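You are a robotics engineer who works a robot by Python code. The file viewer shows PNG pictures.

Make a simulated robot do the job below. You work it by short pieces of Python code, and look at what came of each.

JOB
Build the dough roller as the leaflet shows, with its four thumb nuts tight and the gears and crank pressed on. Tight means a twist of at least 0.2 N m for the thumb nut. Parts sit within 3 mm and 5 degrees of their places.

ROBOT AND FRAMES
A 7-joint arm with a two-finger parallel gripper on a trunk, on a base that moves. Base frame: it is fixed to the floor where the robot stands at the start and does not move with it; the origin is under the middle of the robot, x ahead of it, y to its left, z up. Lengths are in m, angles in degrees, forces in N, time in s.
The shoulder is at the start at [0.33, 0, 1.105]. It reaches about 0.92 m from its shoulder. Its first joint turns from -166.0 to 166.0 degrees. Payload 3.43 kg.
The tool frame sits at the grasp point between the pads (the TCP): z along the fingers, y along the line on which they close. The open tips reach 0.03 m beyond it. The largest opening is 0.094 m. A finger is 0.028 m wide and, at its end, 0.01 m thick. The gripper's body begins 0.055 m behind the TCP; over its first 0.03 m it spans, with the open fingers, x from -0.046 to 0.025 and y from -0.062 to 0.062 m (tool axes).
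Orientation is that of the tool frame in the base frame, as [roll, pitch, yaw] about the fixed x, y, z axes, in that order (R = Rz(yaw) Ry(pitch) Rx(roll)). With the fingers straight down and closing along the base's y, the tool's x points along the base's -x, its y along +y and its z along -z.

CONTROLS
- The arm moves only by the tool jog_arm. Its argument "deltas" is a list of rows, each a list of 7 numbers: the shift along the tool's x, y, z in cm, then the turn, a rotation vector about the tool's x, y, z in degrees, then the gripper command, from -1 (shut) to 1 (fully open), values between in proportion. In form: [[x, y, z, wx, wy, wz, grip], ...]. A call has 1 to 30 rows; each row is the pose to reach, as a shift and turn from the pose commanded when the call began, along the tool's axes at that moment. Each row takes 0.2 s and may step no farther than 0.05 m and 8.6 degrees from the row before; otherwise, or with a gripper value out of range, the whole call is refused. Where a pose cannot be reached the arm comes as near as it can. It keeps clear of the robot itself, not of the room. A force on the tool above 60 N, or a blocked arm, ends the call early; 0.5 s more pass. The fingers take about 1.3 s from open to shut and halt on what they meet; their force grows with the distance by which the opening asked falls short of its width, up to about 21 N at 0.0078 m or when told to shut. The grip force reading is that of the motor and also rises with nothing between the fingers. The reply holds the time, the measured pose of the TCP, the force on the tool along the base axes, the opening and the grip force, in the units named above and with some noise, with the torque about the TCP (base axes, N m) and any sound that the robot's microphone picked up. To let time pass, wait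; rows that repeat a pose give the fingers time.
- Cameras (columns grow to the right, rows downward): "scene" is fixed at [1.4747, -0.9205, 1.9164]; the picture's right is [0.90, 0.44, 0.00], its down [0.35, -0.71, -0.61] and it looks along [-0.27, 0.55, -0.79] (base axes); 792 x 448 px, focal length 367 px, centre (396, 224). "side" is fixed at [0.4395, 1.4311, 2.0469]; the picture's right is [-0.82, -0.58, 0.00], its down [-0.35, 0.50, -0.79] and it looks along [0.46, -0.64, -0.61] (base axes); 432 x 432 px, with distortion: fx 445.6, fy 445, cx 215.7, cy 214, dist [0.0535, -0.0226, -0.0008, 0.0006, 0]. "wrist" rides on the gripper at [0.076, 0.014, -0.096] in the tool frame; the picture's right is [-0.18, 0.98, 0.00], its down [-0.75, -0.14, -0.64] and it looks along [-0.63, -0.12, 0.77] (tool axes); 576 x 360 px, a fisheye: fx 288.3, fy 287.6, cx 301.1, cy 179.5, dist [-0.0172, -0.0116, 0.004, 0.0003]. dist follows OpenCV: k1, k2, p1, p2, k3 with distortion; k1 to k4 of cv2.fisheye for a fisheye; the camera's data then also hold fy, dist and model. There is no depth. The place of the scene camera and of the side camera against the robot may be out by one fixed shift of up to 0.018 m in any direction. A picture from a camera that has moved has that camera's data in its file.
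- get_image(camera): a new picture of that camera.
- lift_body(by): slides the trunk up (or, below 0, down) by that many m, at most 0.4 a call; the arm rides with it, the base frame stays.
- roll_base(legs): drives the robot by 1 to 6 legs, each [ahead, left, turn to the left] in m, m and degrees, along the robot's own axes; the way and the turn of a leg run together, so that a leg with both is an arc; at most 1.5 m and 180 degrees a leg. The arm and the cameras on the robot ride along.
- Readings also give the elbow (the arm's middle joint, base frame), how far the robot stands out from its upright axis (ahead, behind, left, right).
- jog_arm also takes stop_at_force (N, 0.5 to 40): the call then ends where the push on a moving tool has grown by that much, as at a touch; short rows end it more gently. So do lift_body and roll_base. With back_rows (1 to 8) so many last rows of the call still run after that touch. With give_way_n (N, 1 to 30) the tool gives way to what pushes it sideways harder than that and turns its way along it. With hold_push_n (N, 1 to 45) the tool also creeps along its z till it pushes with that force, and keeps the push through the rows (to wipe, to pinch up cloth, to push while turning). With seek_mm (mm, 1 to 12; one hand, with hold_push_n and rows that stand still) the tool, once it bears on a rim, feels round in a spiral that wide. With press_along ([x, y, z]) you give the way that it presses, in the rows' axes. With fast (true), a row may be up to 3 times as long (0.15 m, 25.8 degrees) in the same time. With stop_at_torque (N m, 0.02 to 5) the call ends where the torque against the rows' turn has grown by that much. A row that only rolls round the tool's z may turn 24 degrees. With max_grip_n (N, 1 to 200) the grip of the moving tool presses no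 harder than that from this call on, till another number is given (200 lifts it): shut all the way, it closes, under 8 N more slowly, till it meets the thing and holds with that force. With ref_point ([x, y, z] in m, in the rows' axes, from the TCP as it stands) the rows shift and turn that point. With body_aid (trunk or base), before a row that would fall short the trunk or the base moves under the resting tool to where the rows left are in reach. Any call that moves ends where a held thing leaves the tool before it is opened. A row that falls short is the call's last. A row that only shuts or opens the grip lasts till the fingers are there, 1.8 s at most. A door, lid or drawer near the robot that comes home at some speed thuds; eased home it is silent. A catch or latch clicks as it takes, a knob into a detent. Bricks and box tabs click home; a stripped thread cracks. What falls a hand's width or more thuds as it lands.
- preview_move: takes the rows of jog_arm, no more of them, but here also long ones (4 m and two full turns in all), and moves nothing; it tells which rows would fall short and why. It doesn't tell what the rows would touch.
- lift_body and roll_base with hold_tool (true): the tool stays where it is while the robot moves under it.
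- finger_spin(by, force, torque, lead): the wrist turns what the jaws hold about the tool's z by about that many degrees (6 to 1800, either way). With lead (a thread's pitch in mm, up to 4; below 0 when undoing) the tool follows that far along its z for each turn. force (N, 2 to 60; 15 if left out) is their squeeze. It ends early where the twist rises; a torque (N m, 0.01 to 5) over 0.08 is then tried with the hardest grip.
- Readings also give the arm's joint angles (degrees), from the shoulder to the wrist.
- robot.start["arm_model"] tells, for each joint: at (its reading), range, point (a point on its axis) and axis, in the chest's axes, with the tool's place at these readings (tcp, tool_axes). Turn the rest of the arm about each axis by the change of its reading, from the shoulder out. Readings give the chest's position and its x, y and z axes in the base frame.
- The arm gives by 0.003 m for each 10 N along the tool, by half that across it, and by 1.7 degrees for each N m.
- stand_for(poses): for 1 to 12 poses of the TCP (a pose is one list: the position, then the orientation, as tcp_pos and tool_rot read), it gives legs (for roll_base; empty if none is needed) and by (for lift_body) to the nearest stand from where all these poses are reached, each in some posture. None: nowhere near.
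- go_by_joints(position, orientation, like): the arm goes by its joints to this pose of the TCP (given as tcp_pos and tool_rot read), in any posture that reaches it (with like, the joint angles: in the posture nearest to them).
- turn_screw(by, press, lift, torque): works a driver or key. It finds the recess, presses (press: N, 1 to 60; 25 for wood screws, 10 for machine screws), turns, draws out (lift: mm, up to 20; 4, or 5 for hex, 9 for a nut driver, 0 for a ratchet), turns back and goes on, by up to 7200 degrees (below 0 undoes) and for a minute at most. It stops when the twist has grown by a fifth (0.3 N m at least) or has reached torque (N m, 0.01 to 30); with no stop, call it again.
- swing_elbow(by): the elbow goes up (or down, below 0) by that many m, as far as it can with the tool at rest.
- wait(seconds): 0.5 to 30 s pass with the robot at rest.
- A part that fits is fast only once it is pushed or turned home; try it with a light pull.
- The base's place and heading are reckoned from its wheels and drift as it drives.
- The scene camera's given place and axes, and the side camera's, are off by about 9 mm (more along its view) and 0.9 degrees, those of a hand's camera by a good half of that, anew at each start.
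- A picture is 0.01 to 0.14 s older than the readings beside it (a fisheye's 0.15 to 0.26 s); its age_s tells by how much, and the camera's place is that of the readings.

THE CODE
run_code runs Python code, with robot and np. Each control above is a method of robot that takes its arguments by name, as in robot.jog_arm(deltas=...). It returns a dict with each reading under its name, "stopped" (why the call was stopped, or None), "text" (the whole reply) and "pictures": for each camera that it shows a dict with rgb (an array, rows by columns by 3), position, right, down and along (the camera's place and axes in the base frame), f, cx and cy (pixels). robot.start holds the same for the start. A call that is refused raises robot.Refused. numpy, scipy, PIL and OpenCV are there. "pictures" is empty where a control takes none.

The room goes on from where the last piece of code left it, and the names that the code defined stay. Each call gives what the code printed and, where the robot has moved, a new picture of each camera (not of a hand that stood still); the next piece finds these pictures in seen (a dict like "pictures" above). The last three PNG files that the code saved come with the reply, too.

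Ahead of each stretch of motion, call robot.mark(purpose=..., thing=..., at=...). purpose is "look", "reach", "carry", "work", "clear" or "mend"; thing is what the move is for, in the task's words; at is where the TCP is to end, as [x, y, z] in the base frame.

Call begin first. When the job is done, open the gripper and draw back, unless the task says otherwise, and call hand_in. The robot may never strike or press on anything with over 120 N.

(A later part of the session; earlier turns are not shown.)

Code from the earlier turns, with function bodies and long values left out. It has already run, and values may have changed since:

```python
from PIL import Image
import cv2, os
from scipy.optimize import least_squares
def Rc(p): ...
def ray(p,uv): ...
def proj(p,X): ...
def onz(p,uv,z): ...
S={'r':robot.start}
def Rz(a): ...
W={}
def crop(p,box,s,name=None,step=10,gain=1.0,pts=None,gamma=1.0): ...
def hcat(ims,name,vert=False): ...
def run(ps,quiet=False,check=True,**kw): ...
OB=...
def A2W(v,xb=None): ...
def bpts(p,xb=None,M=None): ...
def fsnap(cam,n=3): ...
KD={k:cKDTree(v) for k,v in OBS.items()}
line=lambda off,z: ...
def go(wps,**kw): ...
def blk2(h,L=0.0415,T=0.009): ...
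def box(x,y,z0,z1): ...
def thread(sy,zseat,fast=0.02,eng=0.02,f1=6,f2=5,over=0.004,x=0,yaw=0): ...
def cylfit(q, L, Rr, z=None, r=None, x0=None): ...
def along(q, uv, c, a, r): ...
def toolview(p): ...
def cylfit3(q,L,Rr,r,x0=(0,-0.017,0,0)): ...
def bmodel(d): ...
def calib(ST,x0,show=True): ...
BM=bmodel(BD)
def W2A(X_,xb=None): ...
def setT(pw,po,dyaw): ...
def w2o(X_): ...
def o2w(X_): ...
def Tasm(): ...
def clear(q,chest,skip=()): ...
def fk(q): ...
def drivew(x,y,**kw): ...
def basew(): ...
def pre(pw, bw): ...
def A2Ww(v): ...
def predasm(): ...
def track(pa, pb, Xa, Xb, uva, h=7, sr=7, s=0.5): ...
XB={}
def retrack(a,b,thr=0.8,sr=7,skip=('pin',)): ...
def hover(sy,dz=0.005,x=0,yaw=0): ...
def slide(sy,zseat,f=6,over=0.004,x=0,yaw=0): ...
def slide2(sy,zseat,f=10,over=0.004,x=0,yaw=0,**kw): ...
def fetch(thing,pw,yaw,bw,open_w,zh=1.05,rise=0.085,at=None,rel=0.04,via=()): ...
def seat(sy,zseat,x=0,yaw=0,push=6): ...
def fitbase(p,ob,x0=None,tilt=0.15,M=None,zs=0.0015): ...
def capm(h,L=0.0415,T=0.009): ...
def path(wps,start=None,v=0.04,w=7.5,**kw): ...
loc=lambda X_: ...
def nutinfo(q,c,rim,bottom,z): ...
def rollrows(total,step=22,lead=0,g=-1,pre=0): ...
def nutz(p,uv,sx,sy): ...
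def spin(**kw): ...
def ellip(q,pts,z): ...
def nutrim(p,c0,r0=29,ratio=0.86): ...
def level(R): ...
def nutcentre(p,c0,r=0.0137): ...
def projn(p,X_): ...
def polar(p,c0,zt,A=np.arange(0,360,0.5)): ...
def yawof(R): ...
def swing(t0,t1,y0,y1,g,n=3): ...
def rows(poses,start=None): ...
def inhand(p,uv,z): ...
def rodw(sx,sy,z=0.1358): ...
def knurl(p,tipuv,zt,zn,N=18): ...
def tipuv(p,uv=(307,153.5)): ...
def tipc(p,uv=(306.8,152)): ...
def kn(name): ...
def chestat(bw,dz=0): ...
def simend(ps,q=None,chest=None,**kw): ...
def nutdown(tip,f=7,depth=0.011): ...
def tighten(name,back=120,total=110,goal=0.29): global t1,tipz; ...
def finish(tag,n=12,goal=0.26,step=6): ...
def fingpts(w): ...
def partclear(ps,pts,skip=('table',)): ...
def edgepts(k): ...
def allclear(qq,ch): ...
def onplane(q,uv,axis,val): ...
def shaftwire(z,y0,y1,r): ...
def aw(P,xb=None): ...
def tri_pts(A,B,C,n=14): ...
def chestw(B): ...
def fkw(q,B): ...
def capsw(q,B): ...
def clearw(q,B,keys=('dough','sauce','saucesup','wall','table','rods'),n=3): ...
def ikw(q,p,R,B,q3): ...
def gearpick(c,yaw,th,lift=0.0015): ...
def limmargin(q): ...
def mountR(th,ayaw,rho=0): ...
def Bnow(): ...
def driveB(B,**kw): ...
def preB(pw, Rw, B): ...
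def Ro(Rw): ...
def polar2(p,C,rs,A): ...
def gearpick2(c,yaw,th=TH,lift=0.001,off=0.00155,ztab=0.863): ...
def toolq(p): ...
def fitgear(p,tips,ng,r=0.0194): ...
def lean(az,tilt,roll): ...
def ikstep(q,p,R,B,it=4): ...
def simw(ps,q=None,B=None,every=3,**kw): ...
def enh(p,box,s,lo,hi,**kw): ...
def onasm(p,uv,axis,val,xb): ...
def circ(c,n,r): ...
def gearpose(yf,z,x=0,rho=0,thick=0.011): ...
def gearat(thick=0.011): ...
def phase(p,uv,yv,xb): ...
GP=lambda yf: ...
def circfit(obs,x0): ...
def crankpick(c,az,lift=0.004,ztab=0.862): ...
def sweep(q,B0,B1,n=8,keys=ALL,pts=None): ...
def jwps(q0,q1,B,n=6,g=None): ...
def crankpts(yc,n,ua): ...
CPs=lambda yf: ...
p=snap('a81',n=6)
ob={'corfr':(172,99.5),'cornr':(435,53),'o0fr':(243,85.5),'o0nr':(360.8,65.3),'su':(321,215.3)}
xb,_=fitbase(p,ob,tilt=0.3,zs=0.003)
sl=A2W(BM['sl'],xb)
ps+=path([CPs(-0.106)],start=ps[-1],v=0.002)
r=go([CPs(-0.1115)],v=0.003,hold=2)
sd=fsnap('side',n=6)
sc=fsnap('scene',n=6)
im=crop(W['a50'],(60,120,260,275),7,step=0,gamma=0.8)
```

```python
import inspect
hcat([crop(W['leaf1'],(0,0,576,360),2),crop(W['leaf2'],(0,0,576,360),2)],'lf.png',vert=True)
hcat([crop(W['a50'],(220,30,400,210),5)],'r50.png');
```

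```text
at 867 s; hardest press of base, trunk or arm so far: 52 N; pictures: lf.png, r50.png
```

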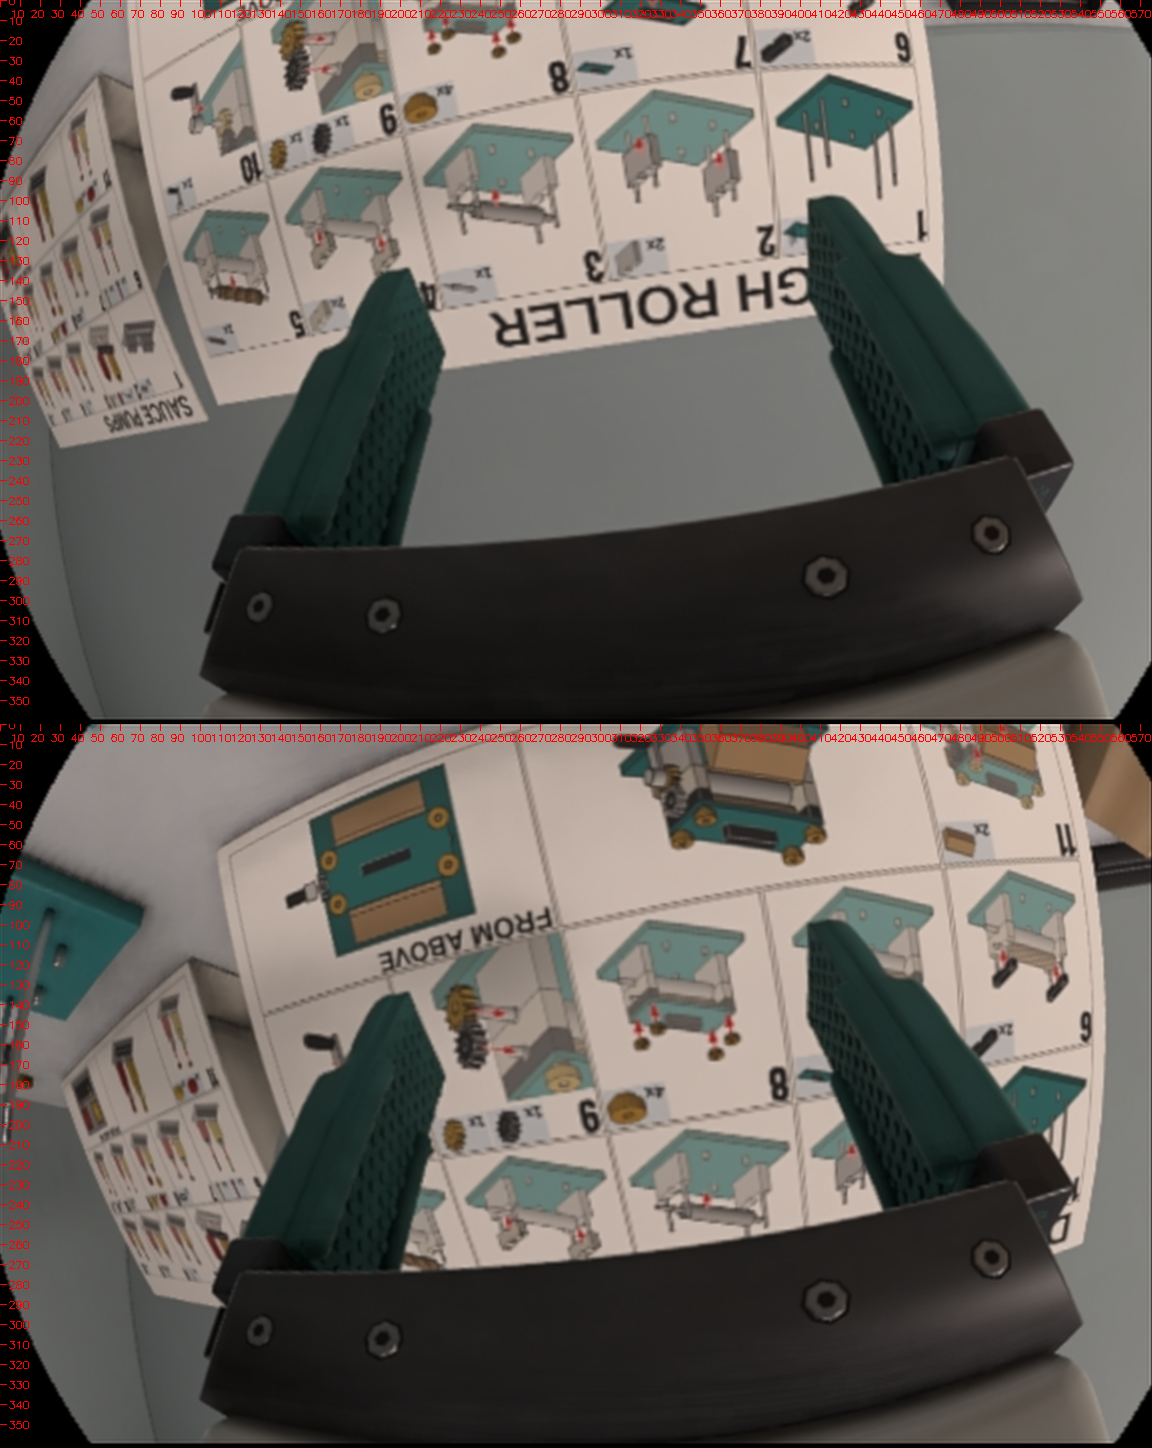

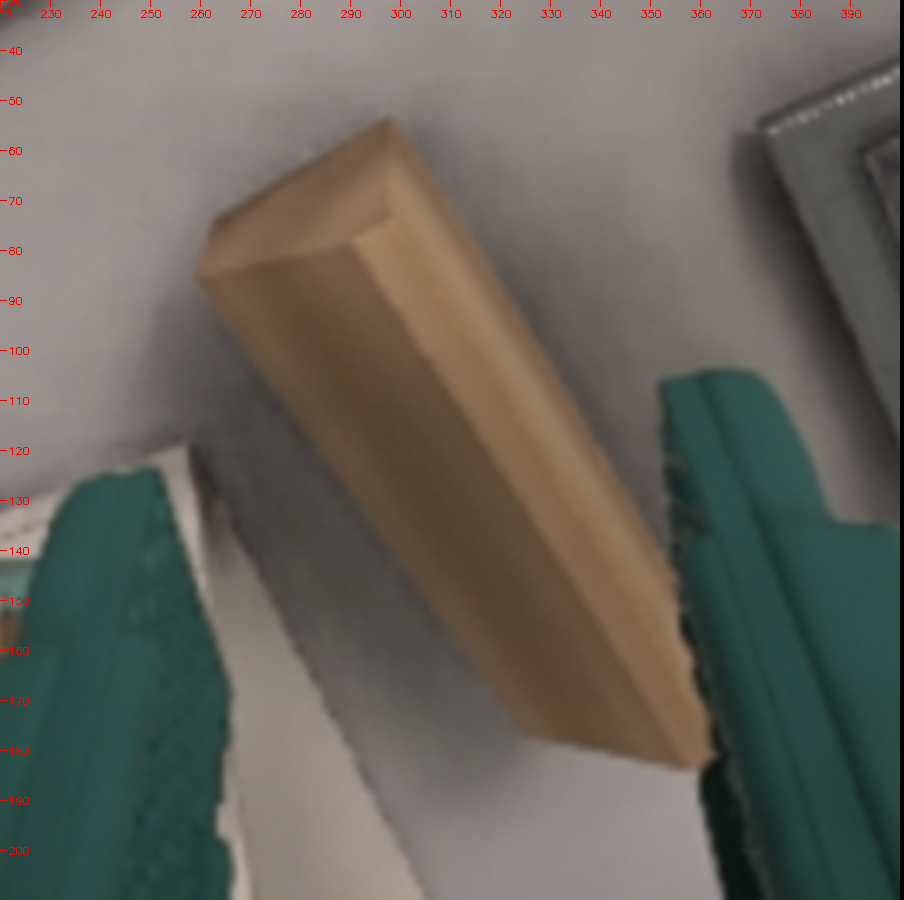

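```python
names=['over0','a41','n2h','a42','a50','a51','n3h','a52','a59','a60','n4h','a61','g1h','a69','g2h','ch']
ims=[]
for n in names:
    im=W[n]['rgb'].copy(); cv2.putText(im,n,(5,20),0,.7,(255,0,0),2); ims.append(im)
hcat([hcat(ims[i:i+3],None) for i in range(0,15,3)],'ov.png',vert=True);
```

```text
at 867 s; hardest press of base, trunk or arm so far: 52 N; pictures: ov.png
```

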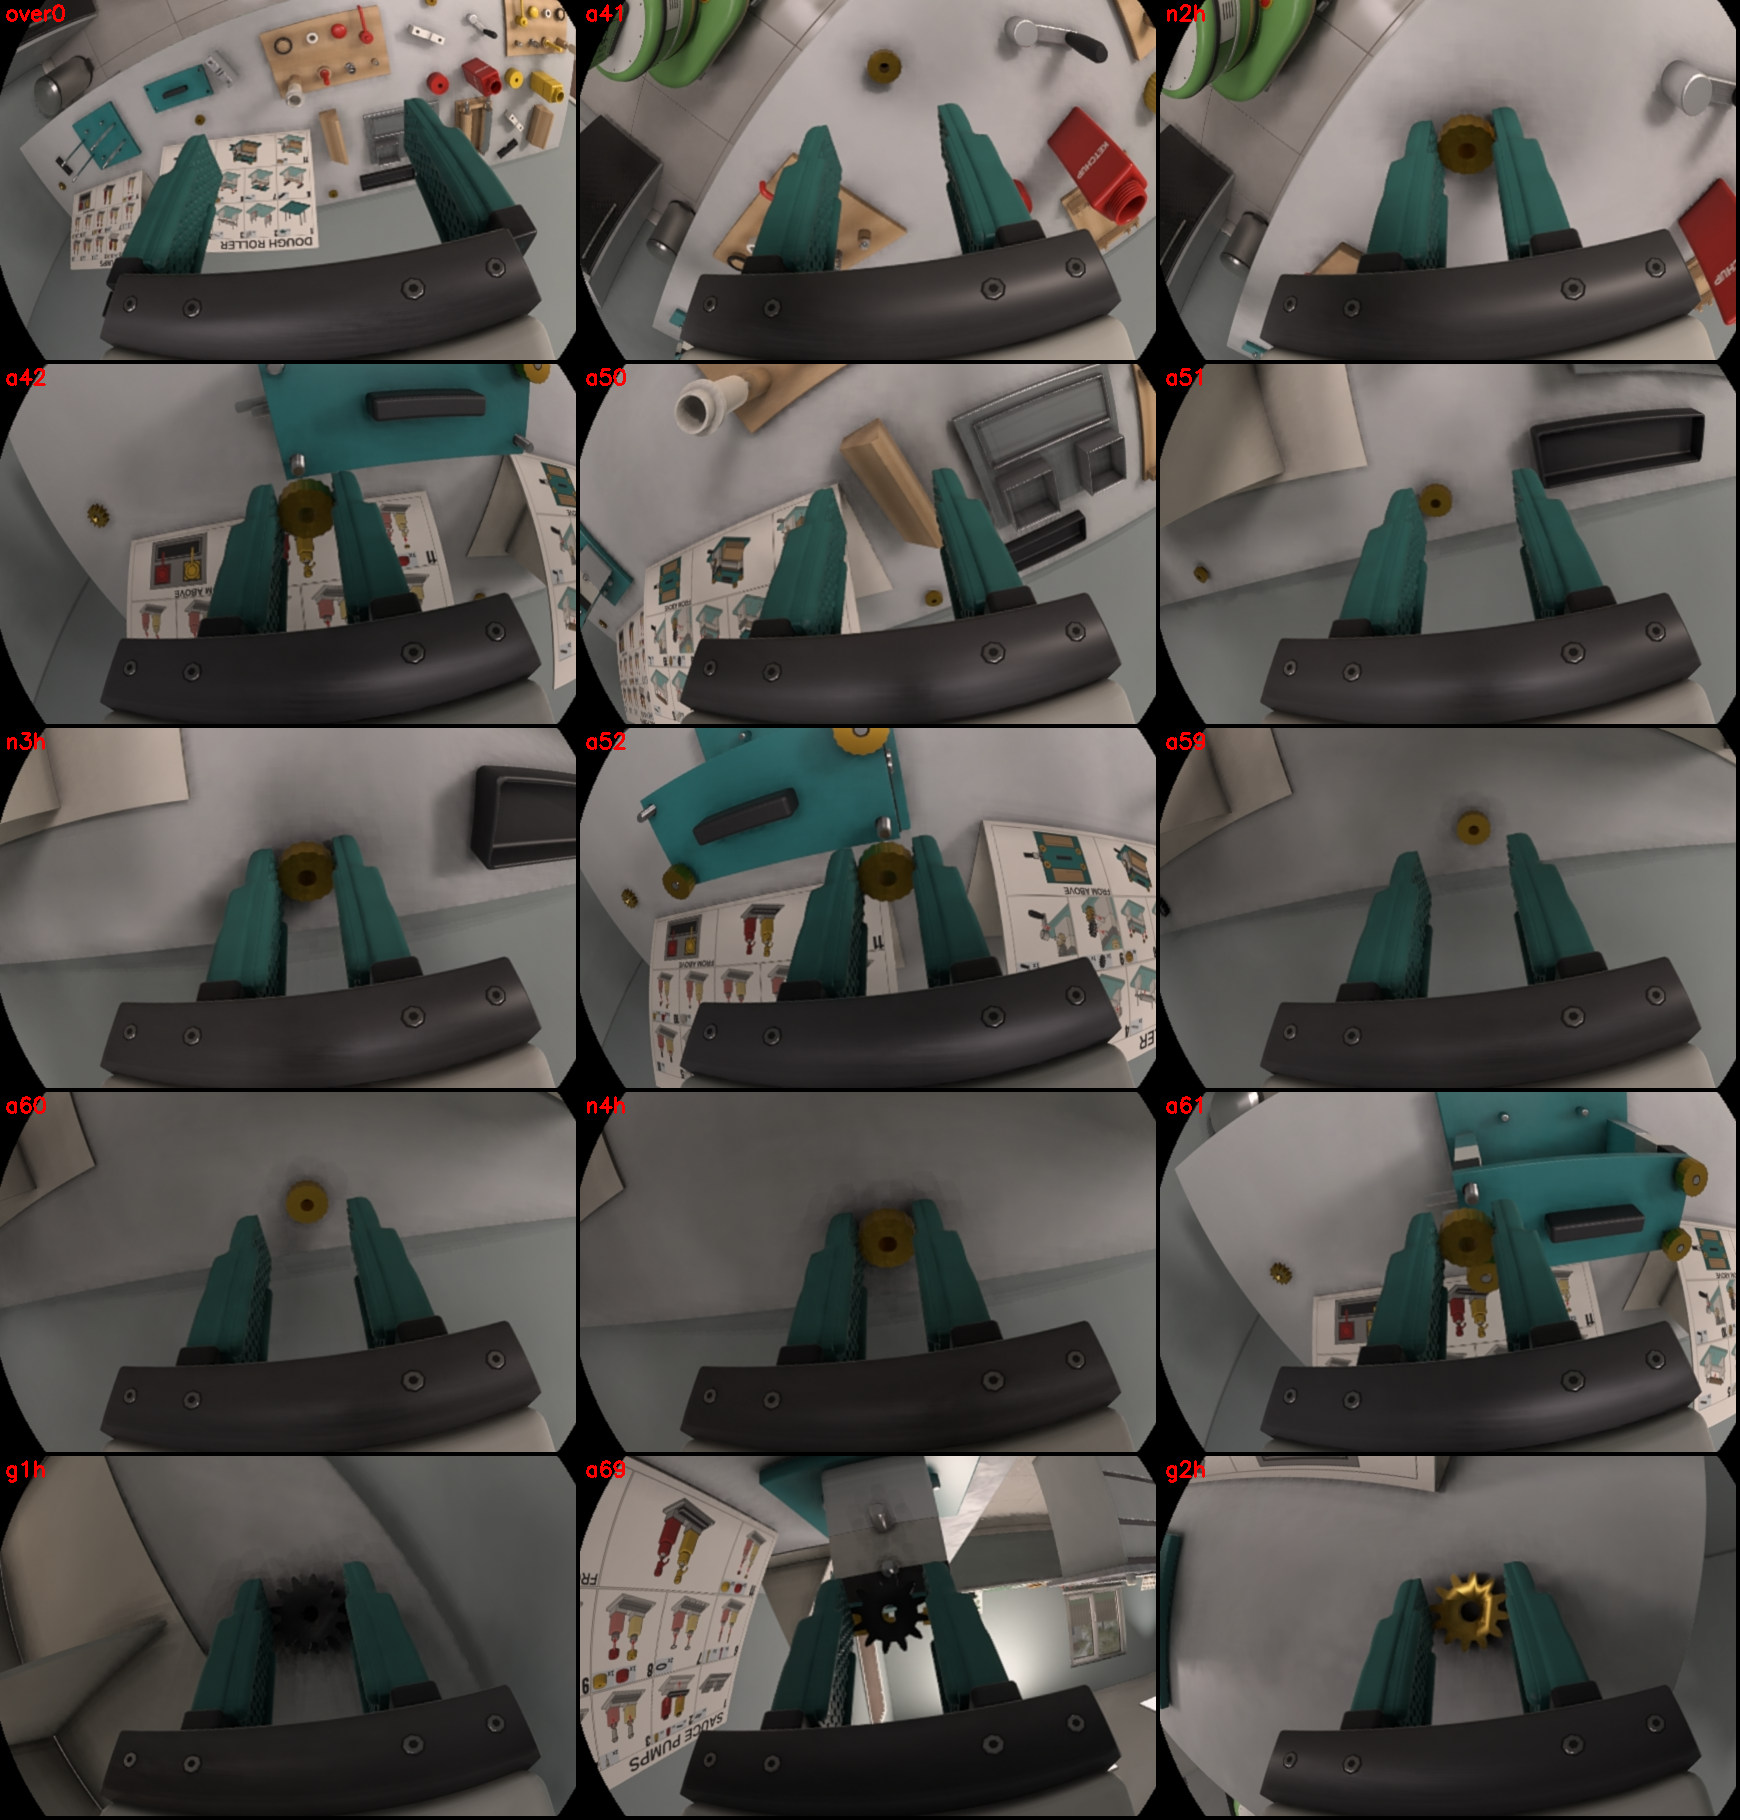

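```python
names=['b1h','b1h2','b1l','b2h','a4','r1h','a7','w1h','a10','w2h','a15','r2h','a18','c1h','a21','c2h','a23','plh','a26','n1h','a30']
ims=[]
for n in names:
    im=W[n]['rgb'].copy(); cv2.putText(im,n,(5,20),0,.7,(255,0,0),2); ims.append(im)
hcat([hcat(ims[i:i+3],None) for i in range(0,12,3)],'ov.png',vert=True);
hcat([hcat(ims[i:i+3],None) for i in range(12,21,3)],'ov2.png',vert=True);
```

```text
at 867 s; hardest press of base, trunk or arm so far: 52 N; pictures: ov.png, ov2.png
```

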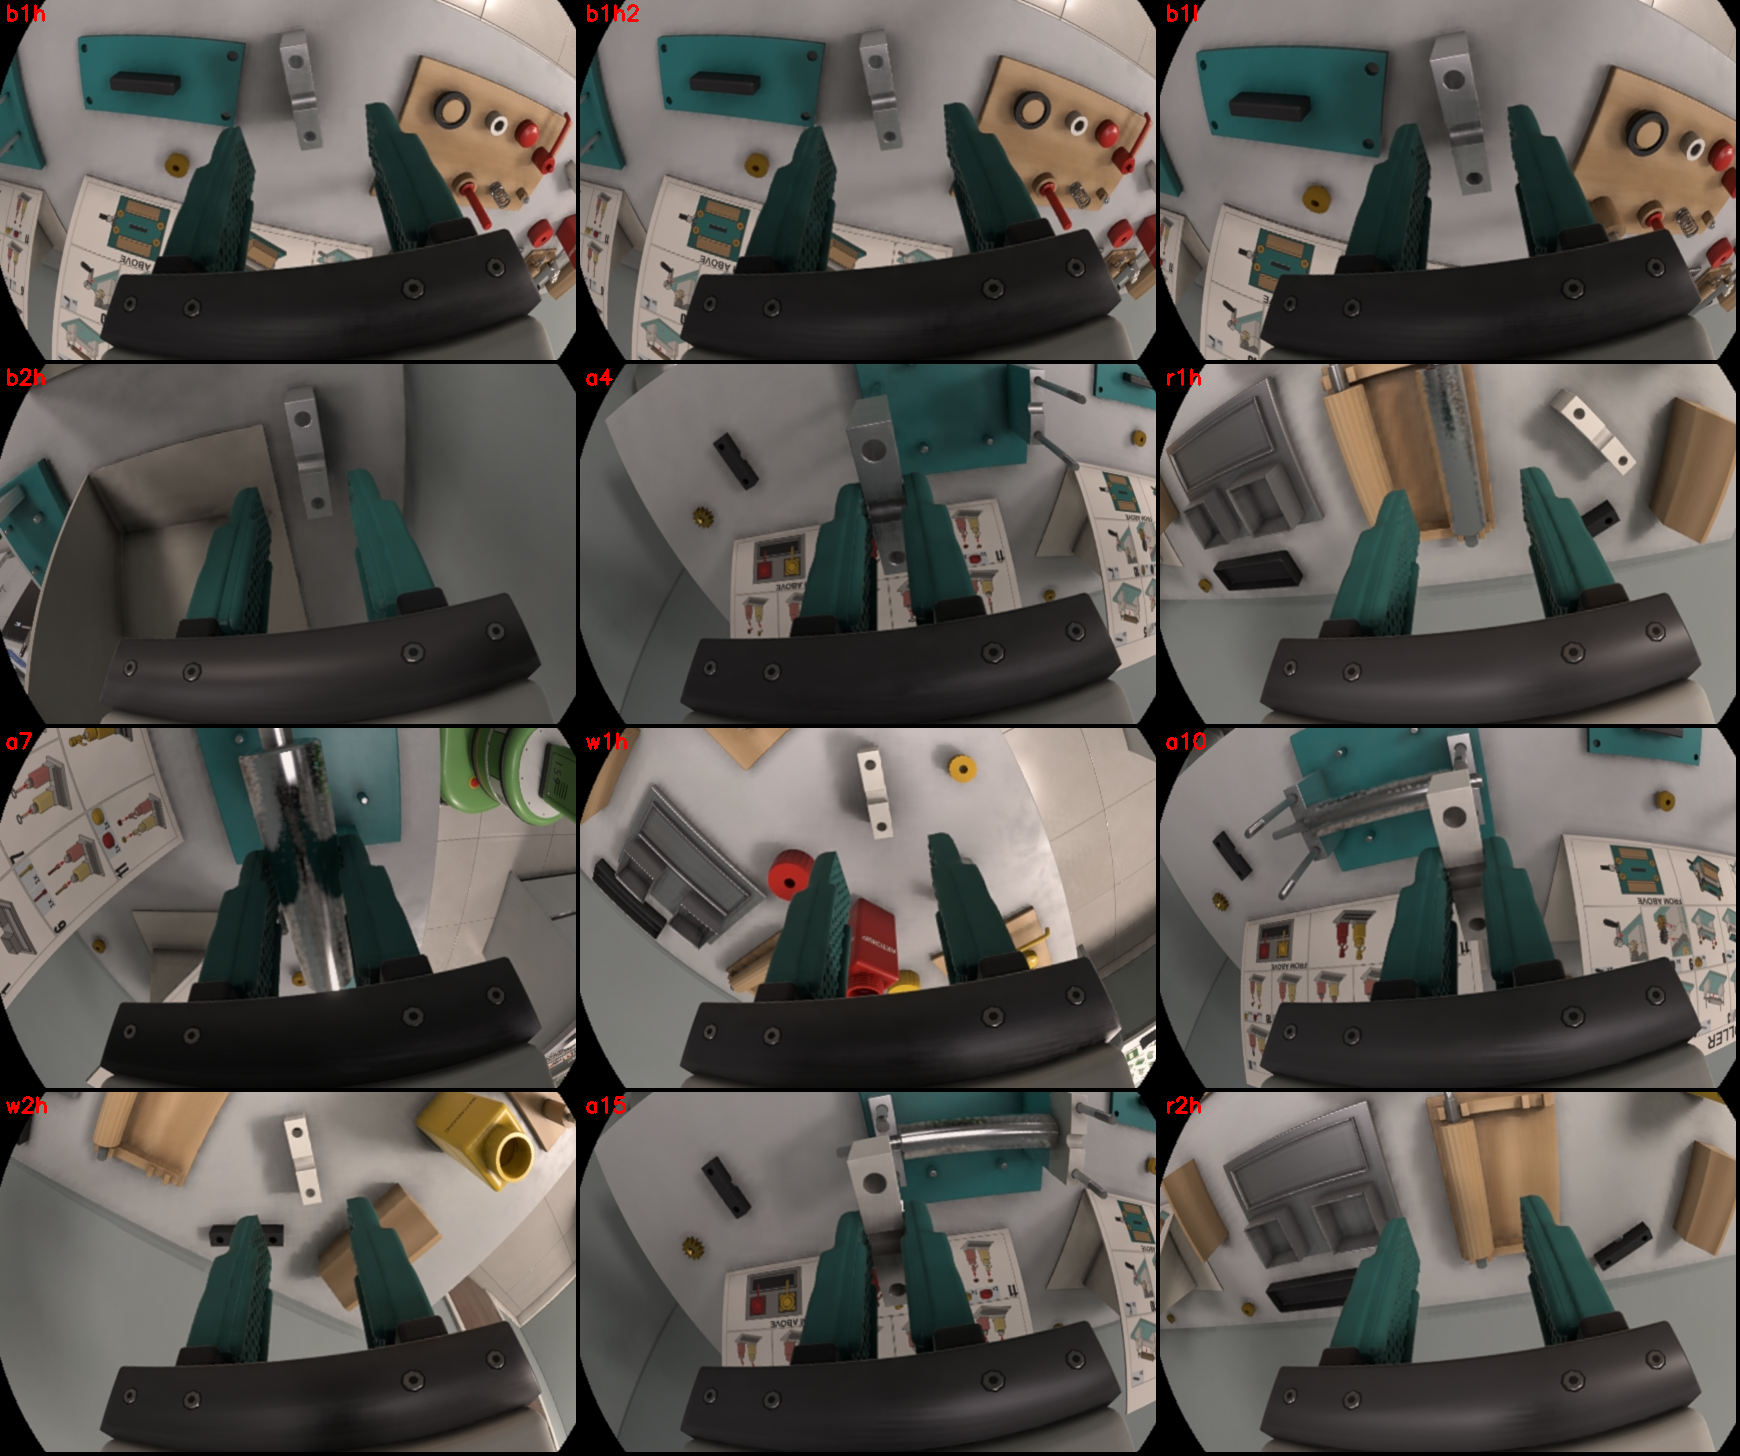

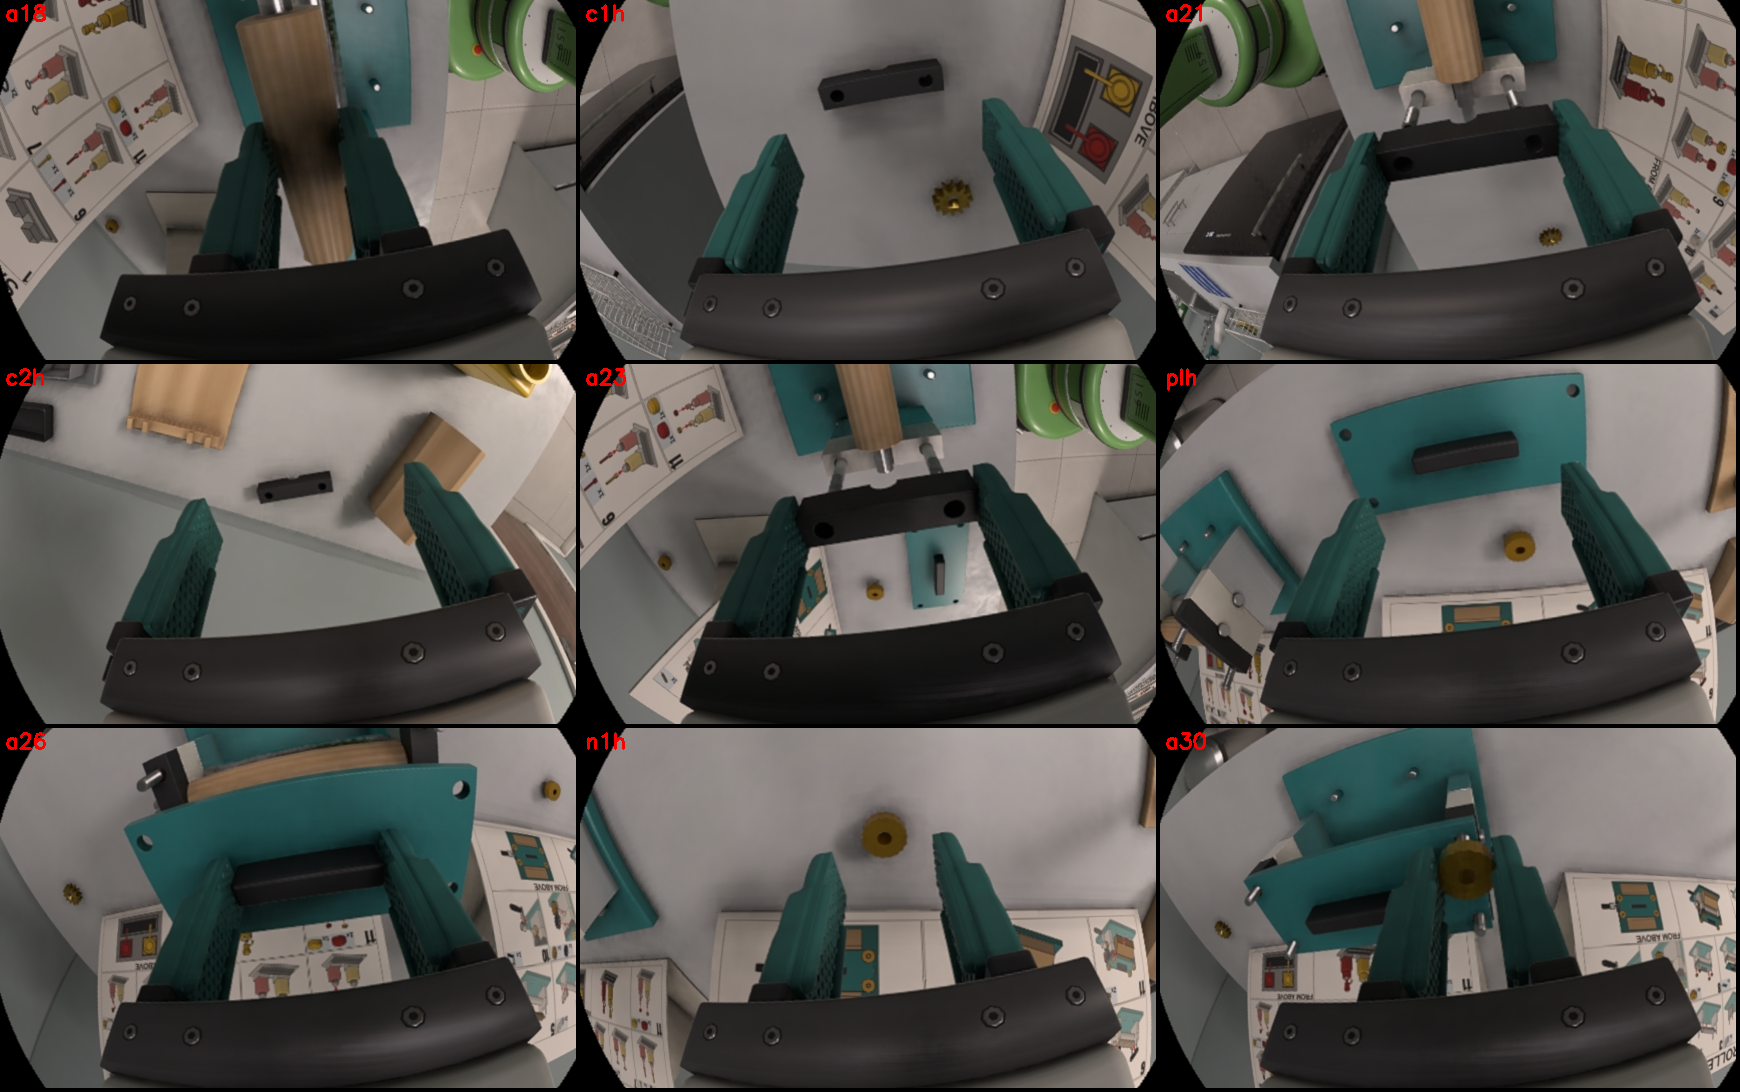

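```python
hcat([hcat([crop(W['r1h'],(470,20,576,190),5),crop(W['r2h'],(490,30,576,180),5),crop(W['r2h'],(0,55,90,180),5)],None),
hcat([crop(W['w2h'],(305,80,455,230),5),crop(W['c2h'],(355,40,500,190),5)],None)],'ov.png',vert=True);
hcat([crop(W['leaf2'],(420,0,560,90),6,step=0)[::-1,::-1],crop(W['leaf2'],(290,0,430,90),6,step=0)[::-1,::-1]],'lf.png')
hcat([crop(W['leaf2'],(130,10,260,130),7,step=0)[::-1,::-1],crop(W['a50'],(110,140,250,240),6,step=0)[::-1,::-1]],'lf2.png');
```

```text
at 867 s; hardest press of base, trunk or arm so far: 52 N; pictures: ov.png, lf.png, lf2.png
```

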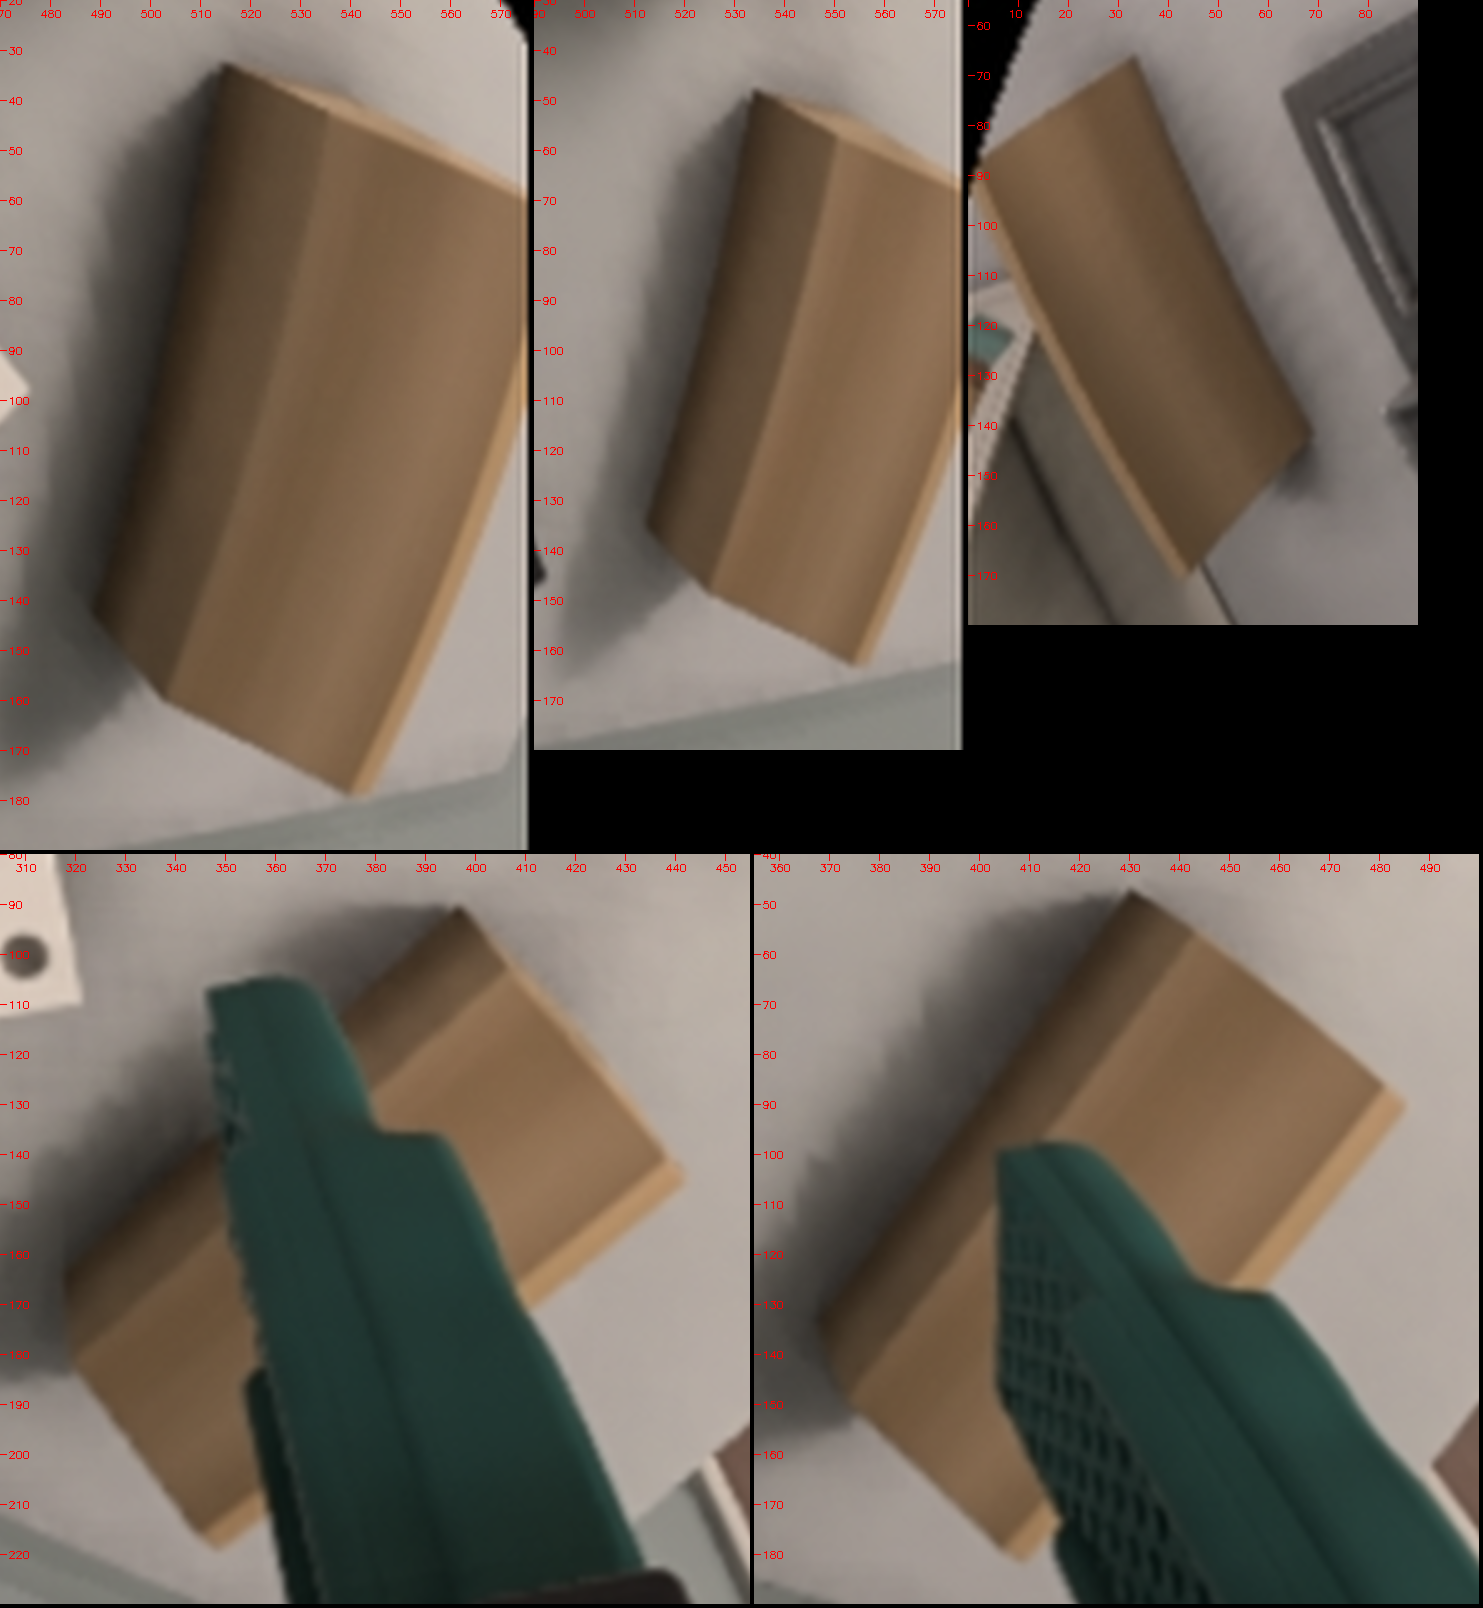

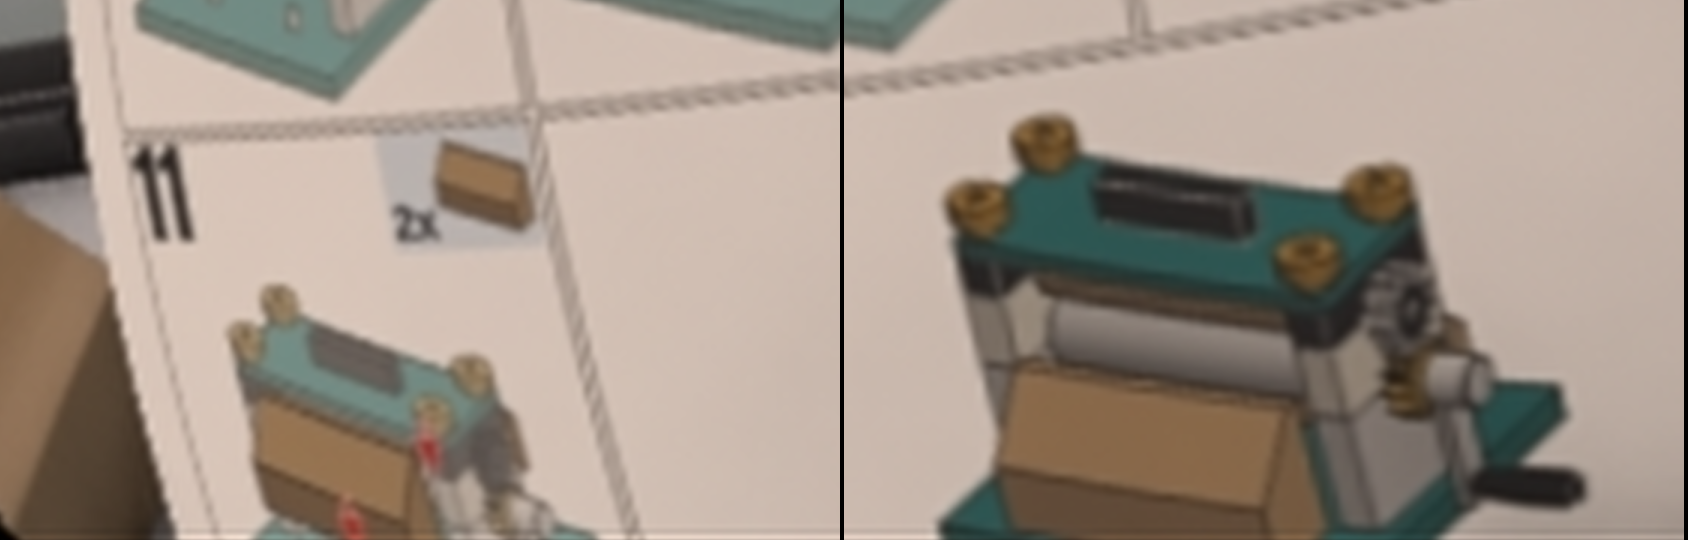

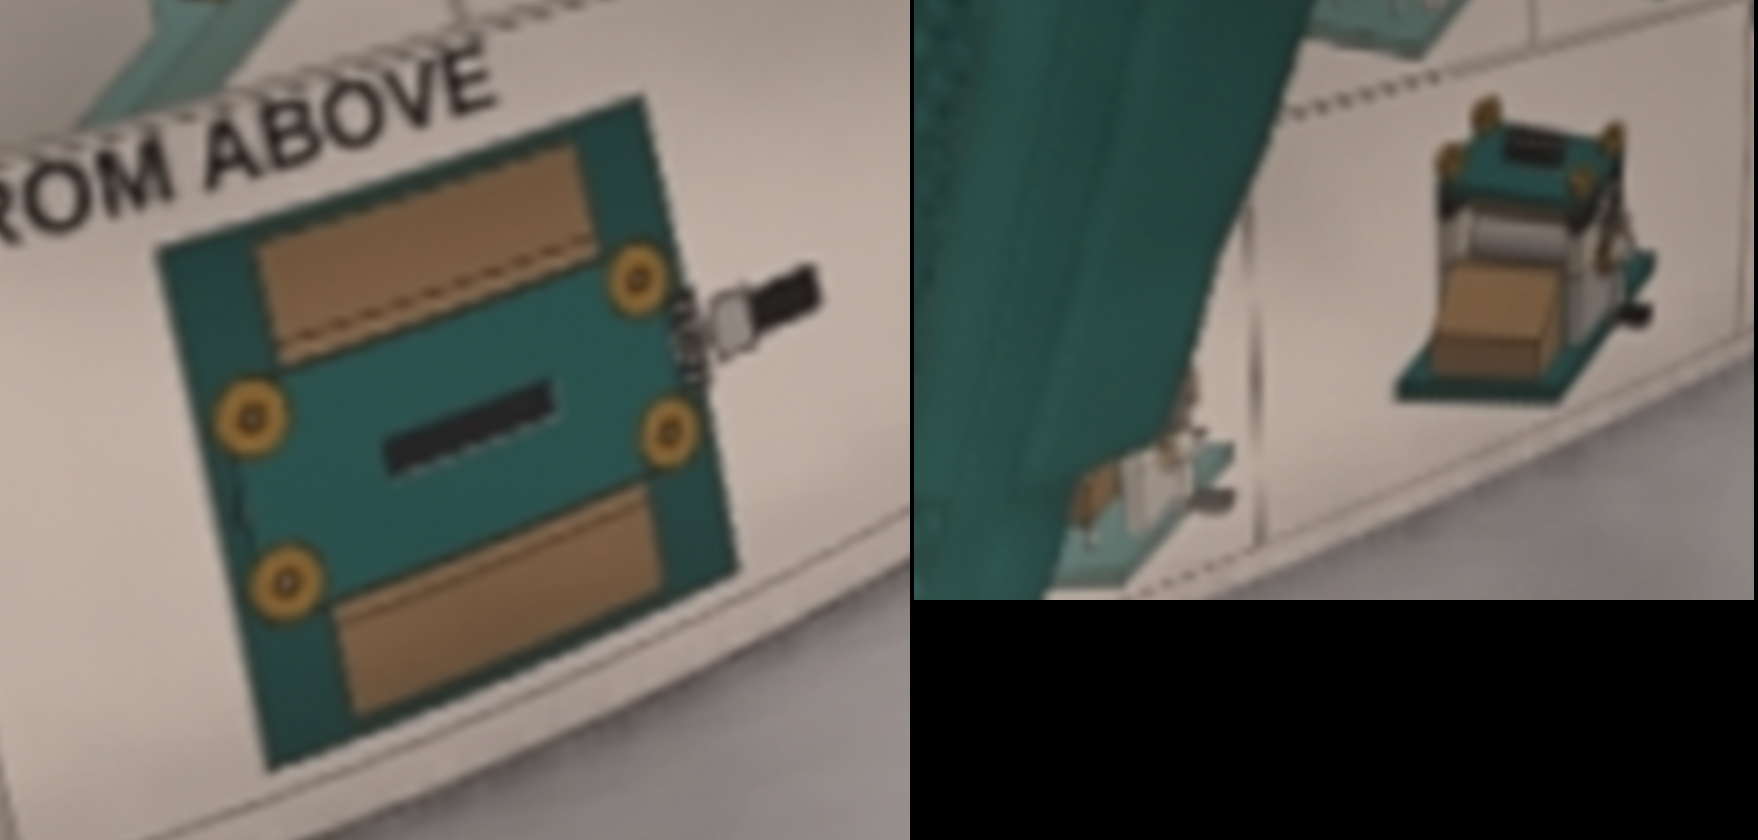

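```python
def rampM(d):
    L,Wd,H,h,s=d; M={}
    for e,u in(('n',-L/2),('f',L/2)):
        M[e+'bl']=[u,-Wd/2,0];M[e+'tl']=[u,-Wd/2,h];M[e+'si']=[u,Wd/2-s,H];M[e+'th']=[u,Wd/2,H];M[e+'bh']=[u,Wd/2,0]
    return {k:np.array(v,float) for k,v in M.items()}
ROB=[('r1h',2,dict(nbl=(514.5,32.5),ntl=(535.5,42.5),fbl=(488,142),ftl=(502.5,160),fsi=(540,179.3),fth=(544,178.5))),
('r2h',2,dict(nbl=(534,47.8),ntl=(550.7,56.8),fbl=(512,135),ftl=(525,148.7),fsi=(553.5,163.2),fth=(557,162.8))),
('r2h',1,dict(nbh=(33.5,66),nth=(2,87),fbh=(69,141.5),fth=(44.5,169.5),fsi=(42,170.5))),
('w2h',2,dict(nbl=(396.5,90.3),ntl=(406.8,102.7),nsi=(438,141),nth=(442,145),fbl=(317.5,165),ftl=(318.5,181),fsi=(344.7,215.5),fth=(348.3,219.3))),
('c2h',2,dict(nbl=(430,47),ntl=(443,55.5),nsi=(481,86),nth=(485.5,90),fbl=(367.3,133),ftl=(373.5,149.5),fsi=(404.5,179),fth=(408.5,181.7))),
('a50',1,dict(nbh=(298,53),nbl=(263,74),ntl=(259,85),nsi=(290.5,78),nth=(297.5,73),ftl=(324.5,176.5),fsi=(359,184)))]
def rres(x):
    M=rampM(x[:5]); r=[]
    for i,(n,k,ob) in enumerate(ROB):
        px,py,yw=x[5+3*i:8+3*i]; X_=np.array([M[k_] for k_ in ob])@Rz(yw*100).T+[px,py,0.862]
        r+=list((proj(W[n],X_)-np.array(list(ob.values()))).ravel())
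    return np.array(r)
x0=[0.13,0.045,0.055,0.025,0.006]
for n,k,ob in ROB: x0+=[1.29,0.98 if k==2 else 0.29,0]
s=least_squares(rres,x0); print(s.x[:5].round(4),np.std(s.fun)); print(s.x[5:].reshape(-1,3)*[1,1,100]); print(s.fun.round(1))
print([ (n,W[n]['base']) for n,_,_ in ROB])
```

```text
[0.1312 0.0428 0.0669 0.0333 0.0071] 0.3723993583140847
[[ 1.3146  0.9769 -1.4245]
 [ 1.3658  0.9286 -4.1623]
 [ 1.272   0.2476  0.8732]
 [ 1.3492  0.9414 -3.1641]
 [ 1.3796  0.9161 -5.2528]
 [ 1.2868  0.2238 -0.5881]]
[ 0.   0.1  0.1  0.2  0.4  0.5  0.  -0.  -0.4 -0.8 -0.5 -0.3 -0.   0.1  0.   0.3  0.3  0.1 -0.3 -0.2  0.2 -0.4 -0.4 -0.2  0.1 -0.4 -0.4  0.2 -0.   0.  -0.
  0.2  0.2  0.1  0.1 -0.5 -0.5  0.1  0.3  0.2 -0.1  0.2 -0.2 -1.1  0.4  0.5 -0.4  0.9  0.4 -0.4  0.2 -0.5  0.  -0.4  0.3  0.3 -0.2  0.1  0.1  0.8 -0.5 -0.4
 -0.1  0.4  0.4 -0.1 -0.  -0.3 -0.3 -0.5 -0.2 -0.1 -0.1  0.   0.4  0.8  0.9  0.2 -0.7 -0.4]
[('r1h', [0.4783, 0.4764, -0.6]), ('r2h', [0.5158, 0.4034, -4.0]), ('r2h', [0.5158, 0.4034, -4.0]), ('w2h', [0.5175, 0.5339, -2.7]), ('c2h', [0.6004, 0.5417, -4.8]), ('a50', [0.5795, 0.0909, -6.3])]
at 867 s; hardest press of base, trunk or arm so far: 52 N; pictures: none, as the robot has not moved
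```

```python
p=W['leaf2']
def lfp(XY):
    XY=np.array(XY,float); uv=np.c_[130+(909-XY[:,0])/7,10+(839-XY[:,1])/7]; d=ray(p,uv)@Rc(p); return d[:,:2]/d[:,2:]
Hh=cv2.getPerspectiveTransform(lfp([(157,247),(645,93),(741,571),(268,775)]).astype(np.float32),np.array([[93.4,97.4],[93.4,-97.4],[-93.4,-97.4],[-93.4,97.4]],np.float32))
for nm,XY in dict(nuts=[(250,417),(637,279),(669,432),(287,581)],r1=[(254,242),(576,142),(601,260),(283,368),(277,345),(596,237)],r2=[(330,607),(646,484),(665,585),(355,720),(336,627),(650,503)]).items():
    print(nm,cv2.perspectiveTransform(lfp(XY)[None],Hh)[0].round(1).tolist())
# rectified picture
gx,gy=np.meshgrid(np.linspace(110,-110,880),np.linspace(130,-170,1200),indexing='ij')
n=cv2.perspectiveTransform(np.c_[gx.ravel(),gy.ravel()][None],np.linalg.inv(Hh))[0]
uv=proj(p,p['position']+np.c_[n,np.ones(len(n))]@Rc(p).T).reshape(880,1200,2).astype(np.float32)
im=cv2.remap(p['rgb'],uv[...,0],uv[...,1],cv2.INTER_LANCZOS4)
for x in range(-100,101,10): cv2.line(im,(0,int((110-x)*4)),(12,int((110-x)*4)),(255,0,0)); cv2.putText(im,str(x),(14,int((110-x)*4)+4),0,.4,(255,0,0))
for sx in(-1,1):
    for sy in(-1,1): cv2.circle(im,(int((130-sy*39.9)*4),int((110-sx*52)*4)),12,(255,0,255),1)
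Image.fromarray(im).save('top.png')
```

```text
nuts [[29.9, 79.0], [29.5, -76.2], [-29.5, -76.7], [-28.6, 78.1]]
r1 [[86.0, 64.6], [84.8, -63.5], [41.0, -62.9], [42.3, 64.3], [50.4, 64.6], [49.6, -62.9]]
r2 [[-42.8, 65.1], [-44.6, -63.0], [-84.8, -63.5], [-85.6, 64.0], [-50.4, 64.4], [-52.1, -63.2]]
at 867 s; hardest press of base, trunk or arm so far: 52 N; pictures: top.png
```

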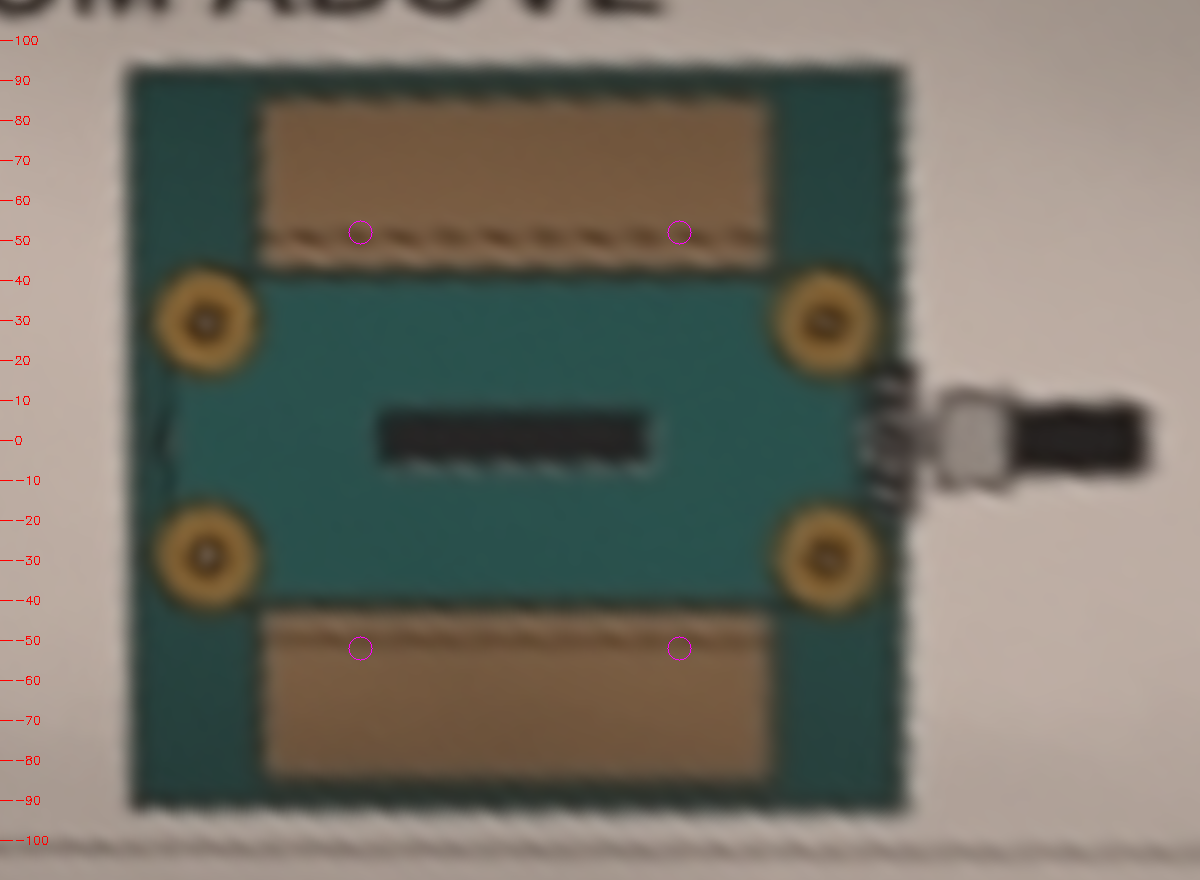

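```python
p=W['a50']
for uv in [(257,119),(312,226),(290,232)]: print(uv,onz(p,[uv],0.862).round(4))
print(np.array(OB['dough']).shape if 'dough' in OB else OB.keys())
for k in OB: 
    a=np.array(OB[k]); print(k,a.min(0).round(3),a.max(0).round(3))
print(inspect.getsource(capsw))
hcat([crop(p,(150,30,420,290),4),],'r50.png')
hcat([crop(W['a51'],(150,90,470,300),4)],'f.png');print(W['a51']['w'],p['w'])
```

```text
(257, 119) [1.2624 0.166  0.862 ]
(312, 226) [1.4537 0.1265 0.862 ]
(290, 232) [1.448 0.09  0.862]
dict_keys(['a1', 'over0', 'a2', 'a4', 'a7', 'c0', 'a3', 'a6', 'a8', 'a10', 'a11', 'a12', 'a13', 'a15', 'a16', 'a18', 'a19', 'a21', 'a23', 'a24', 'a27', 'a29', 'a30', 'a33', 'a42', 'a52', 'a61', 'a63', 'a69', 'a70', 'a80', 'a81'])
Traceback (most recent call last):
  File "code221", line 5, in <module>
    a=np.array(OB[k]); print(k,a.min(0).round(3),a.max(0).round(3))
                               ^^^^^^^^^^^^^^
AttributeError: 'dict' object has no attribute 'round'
at 867 s; hardest press of base, trunk or arm so far: 52 N; pictures: none, as the robot has not moved
```

```python
for k in KD: 
    a=np.array(KD[k].data); print(k,a.min(0).round(3),a.max(0).round(3))
hcat([crop(p,(150,30,420,290),4),],'r50.png')
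hcat([crop(W['a51'],(150,90,470,300),4)],'f.png');print(W['a51']['w'],p['w'])
sc=fsnap('scene'); sd=fsnap('side')
hcat([crop(sc,(300,30,640,330),3,step=20),crop(sd,(20,20,432,400),2.4,step=20)],'fx.png');
```

```text
dough [ 1.193 -0.184  0.872] [1.403 0.246 1.129]
sauce [ 1.254 -0.707  0.869] [ 1.464 -0.279  1.129]
wall [ 1.434 -0.849  0.8  ] [1.633 1.242 1.6  ]
red [1.081 0.659 0.87 ] [1.153 0.731 0.985]
yel [1.115 0.915 0.87 ] [1.187 0.987 0.985]
pump [1.069 0.216 0.87 ] [1.109 0.256 0.995]
pump2 [1.01 1.   0.87] [1.05  1.04  0.995]
table [ 0.82  -0.9    0.866] [1.62  1.17  0.866]
rods [ 1.071 -0.449  0.88 ] [ 1.15  -0.278  1.017]
saucesup [ 1.261 -0.625  0.867] [ 1.466 -0.356  1.05 ]
0.0449 0.0449
at 867 s; hardest press of base, trunk or arm so far: 52 N; pictures: r50.png, f.png
```

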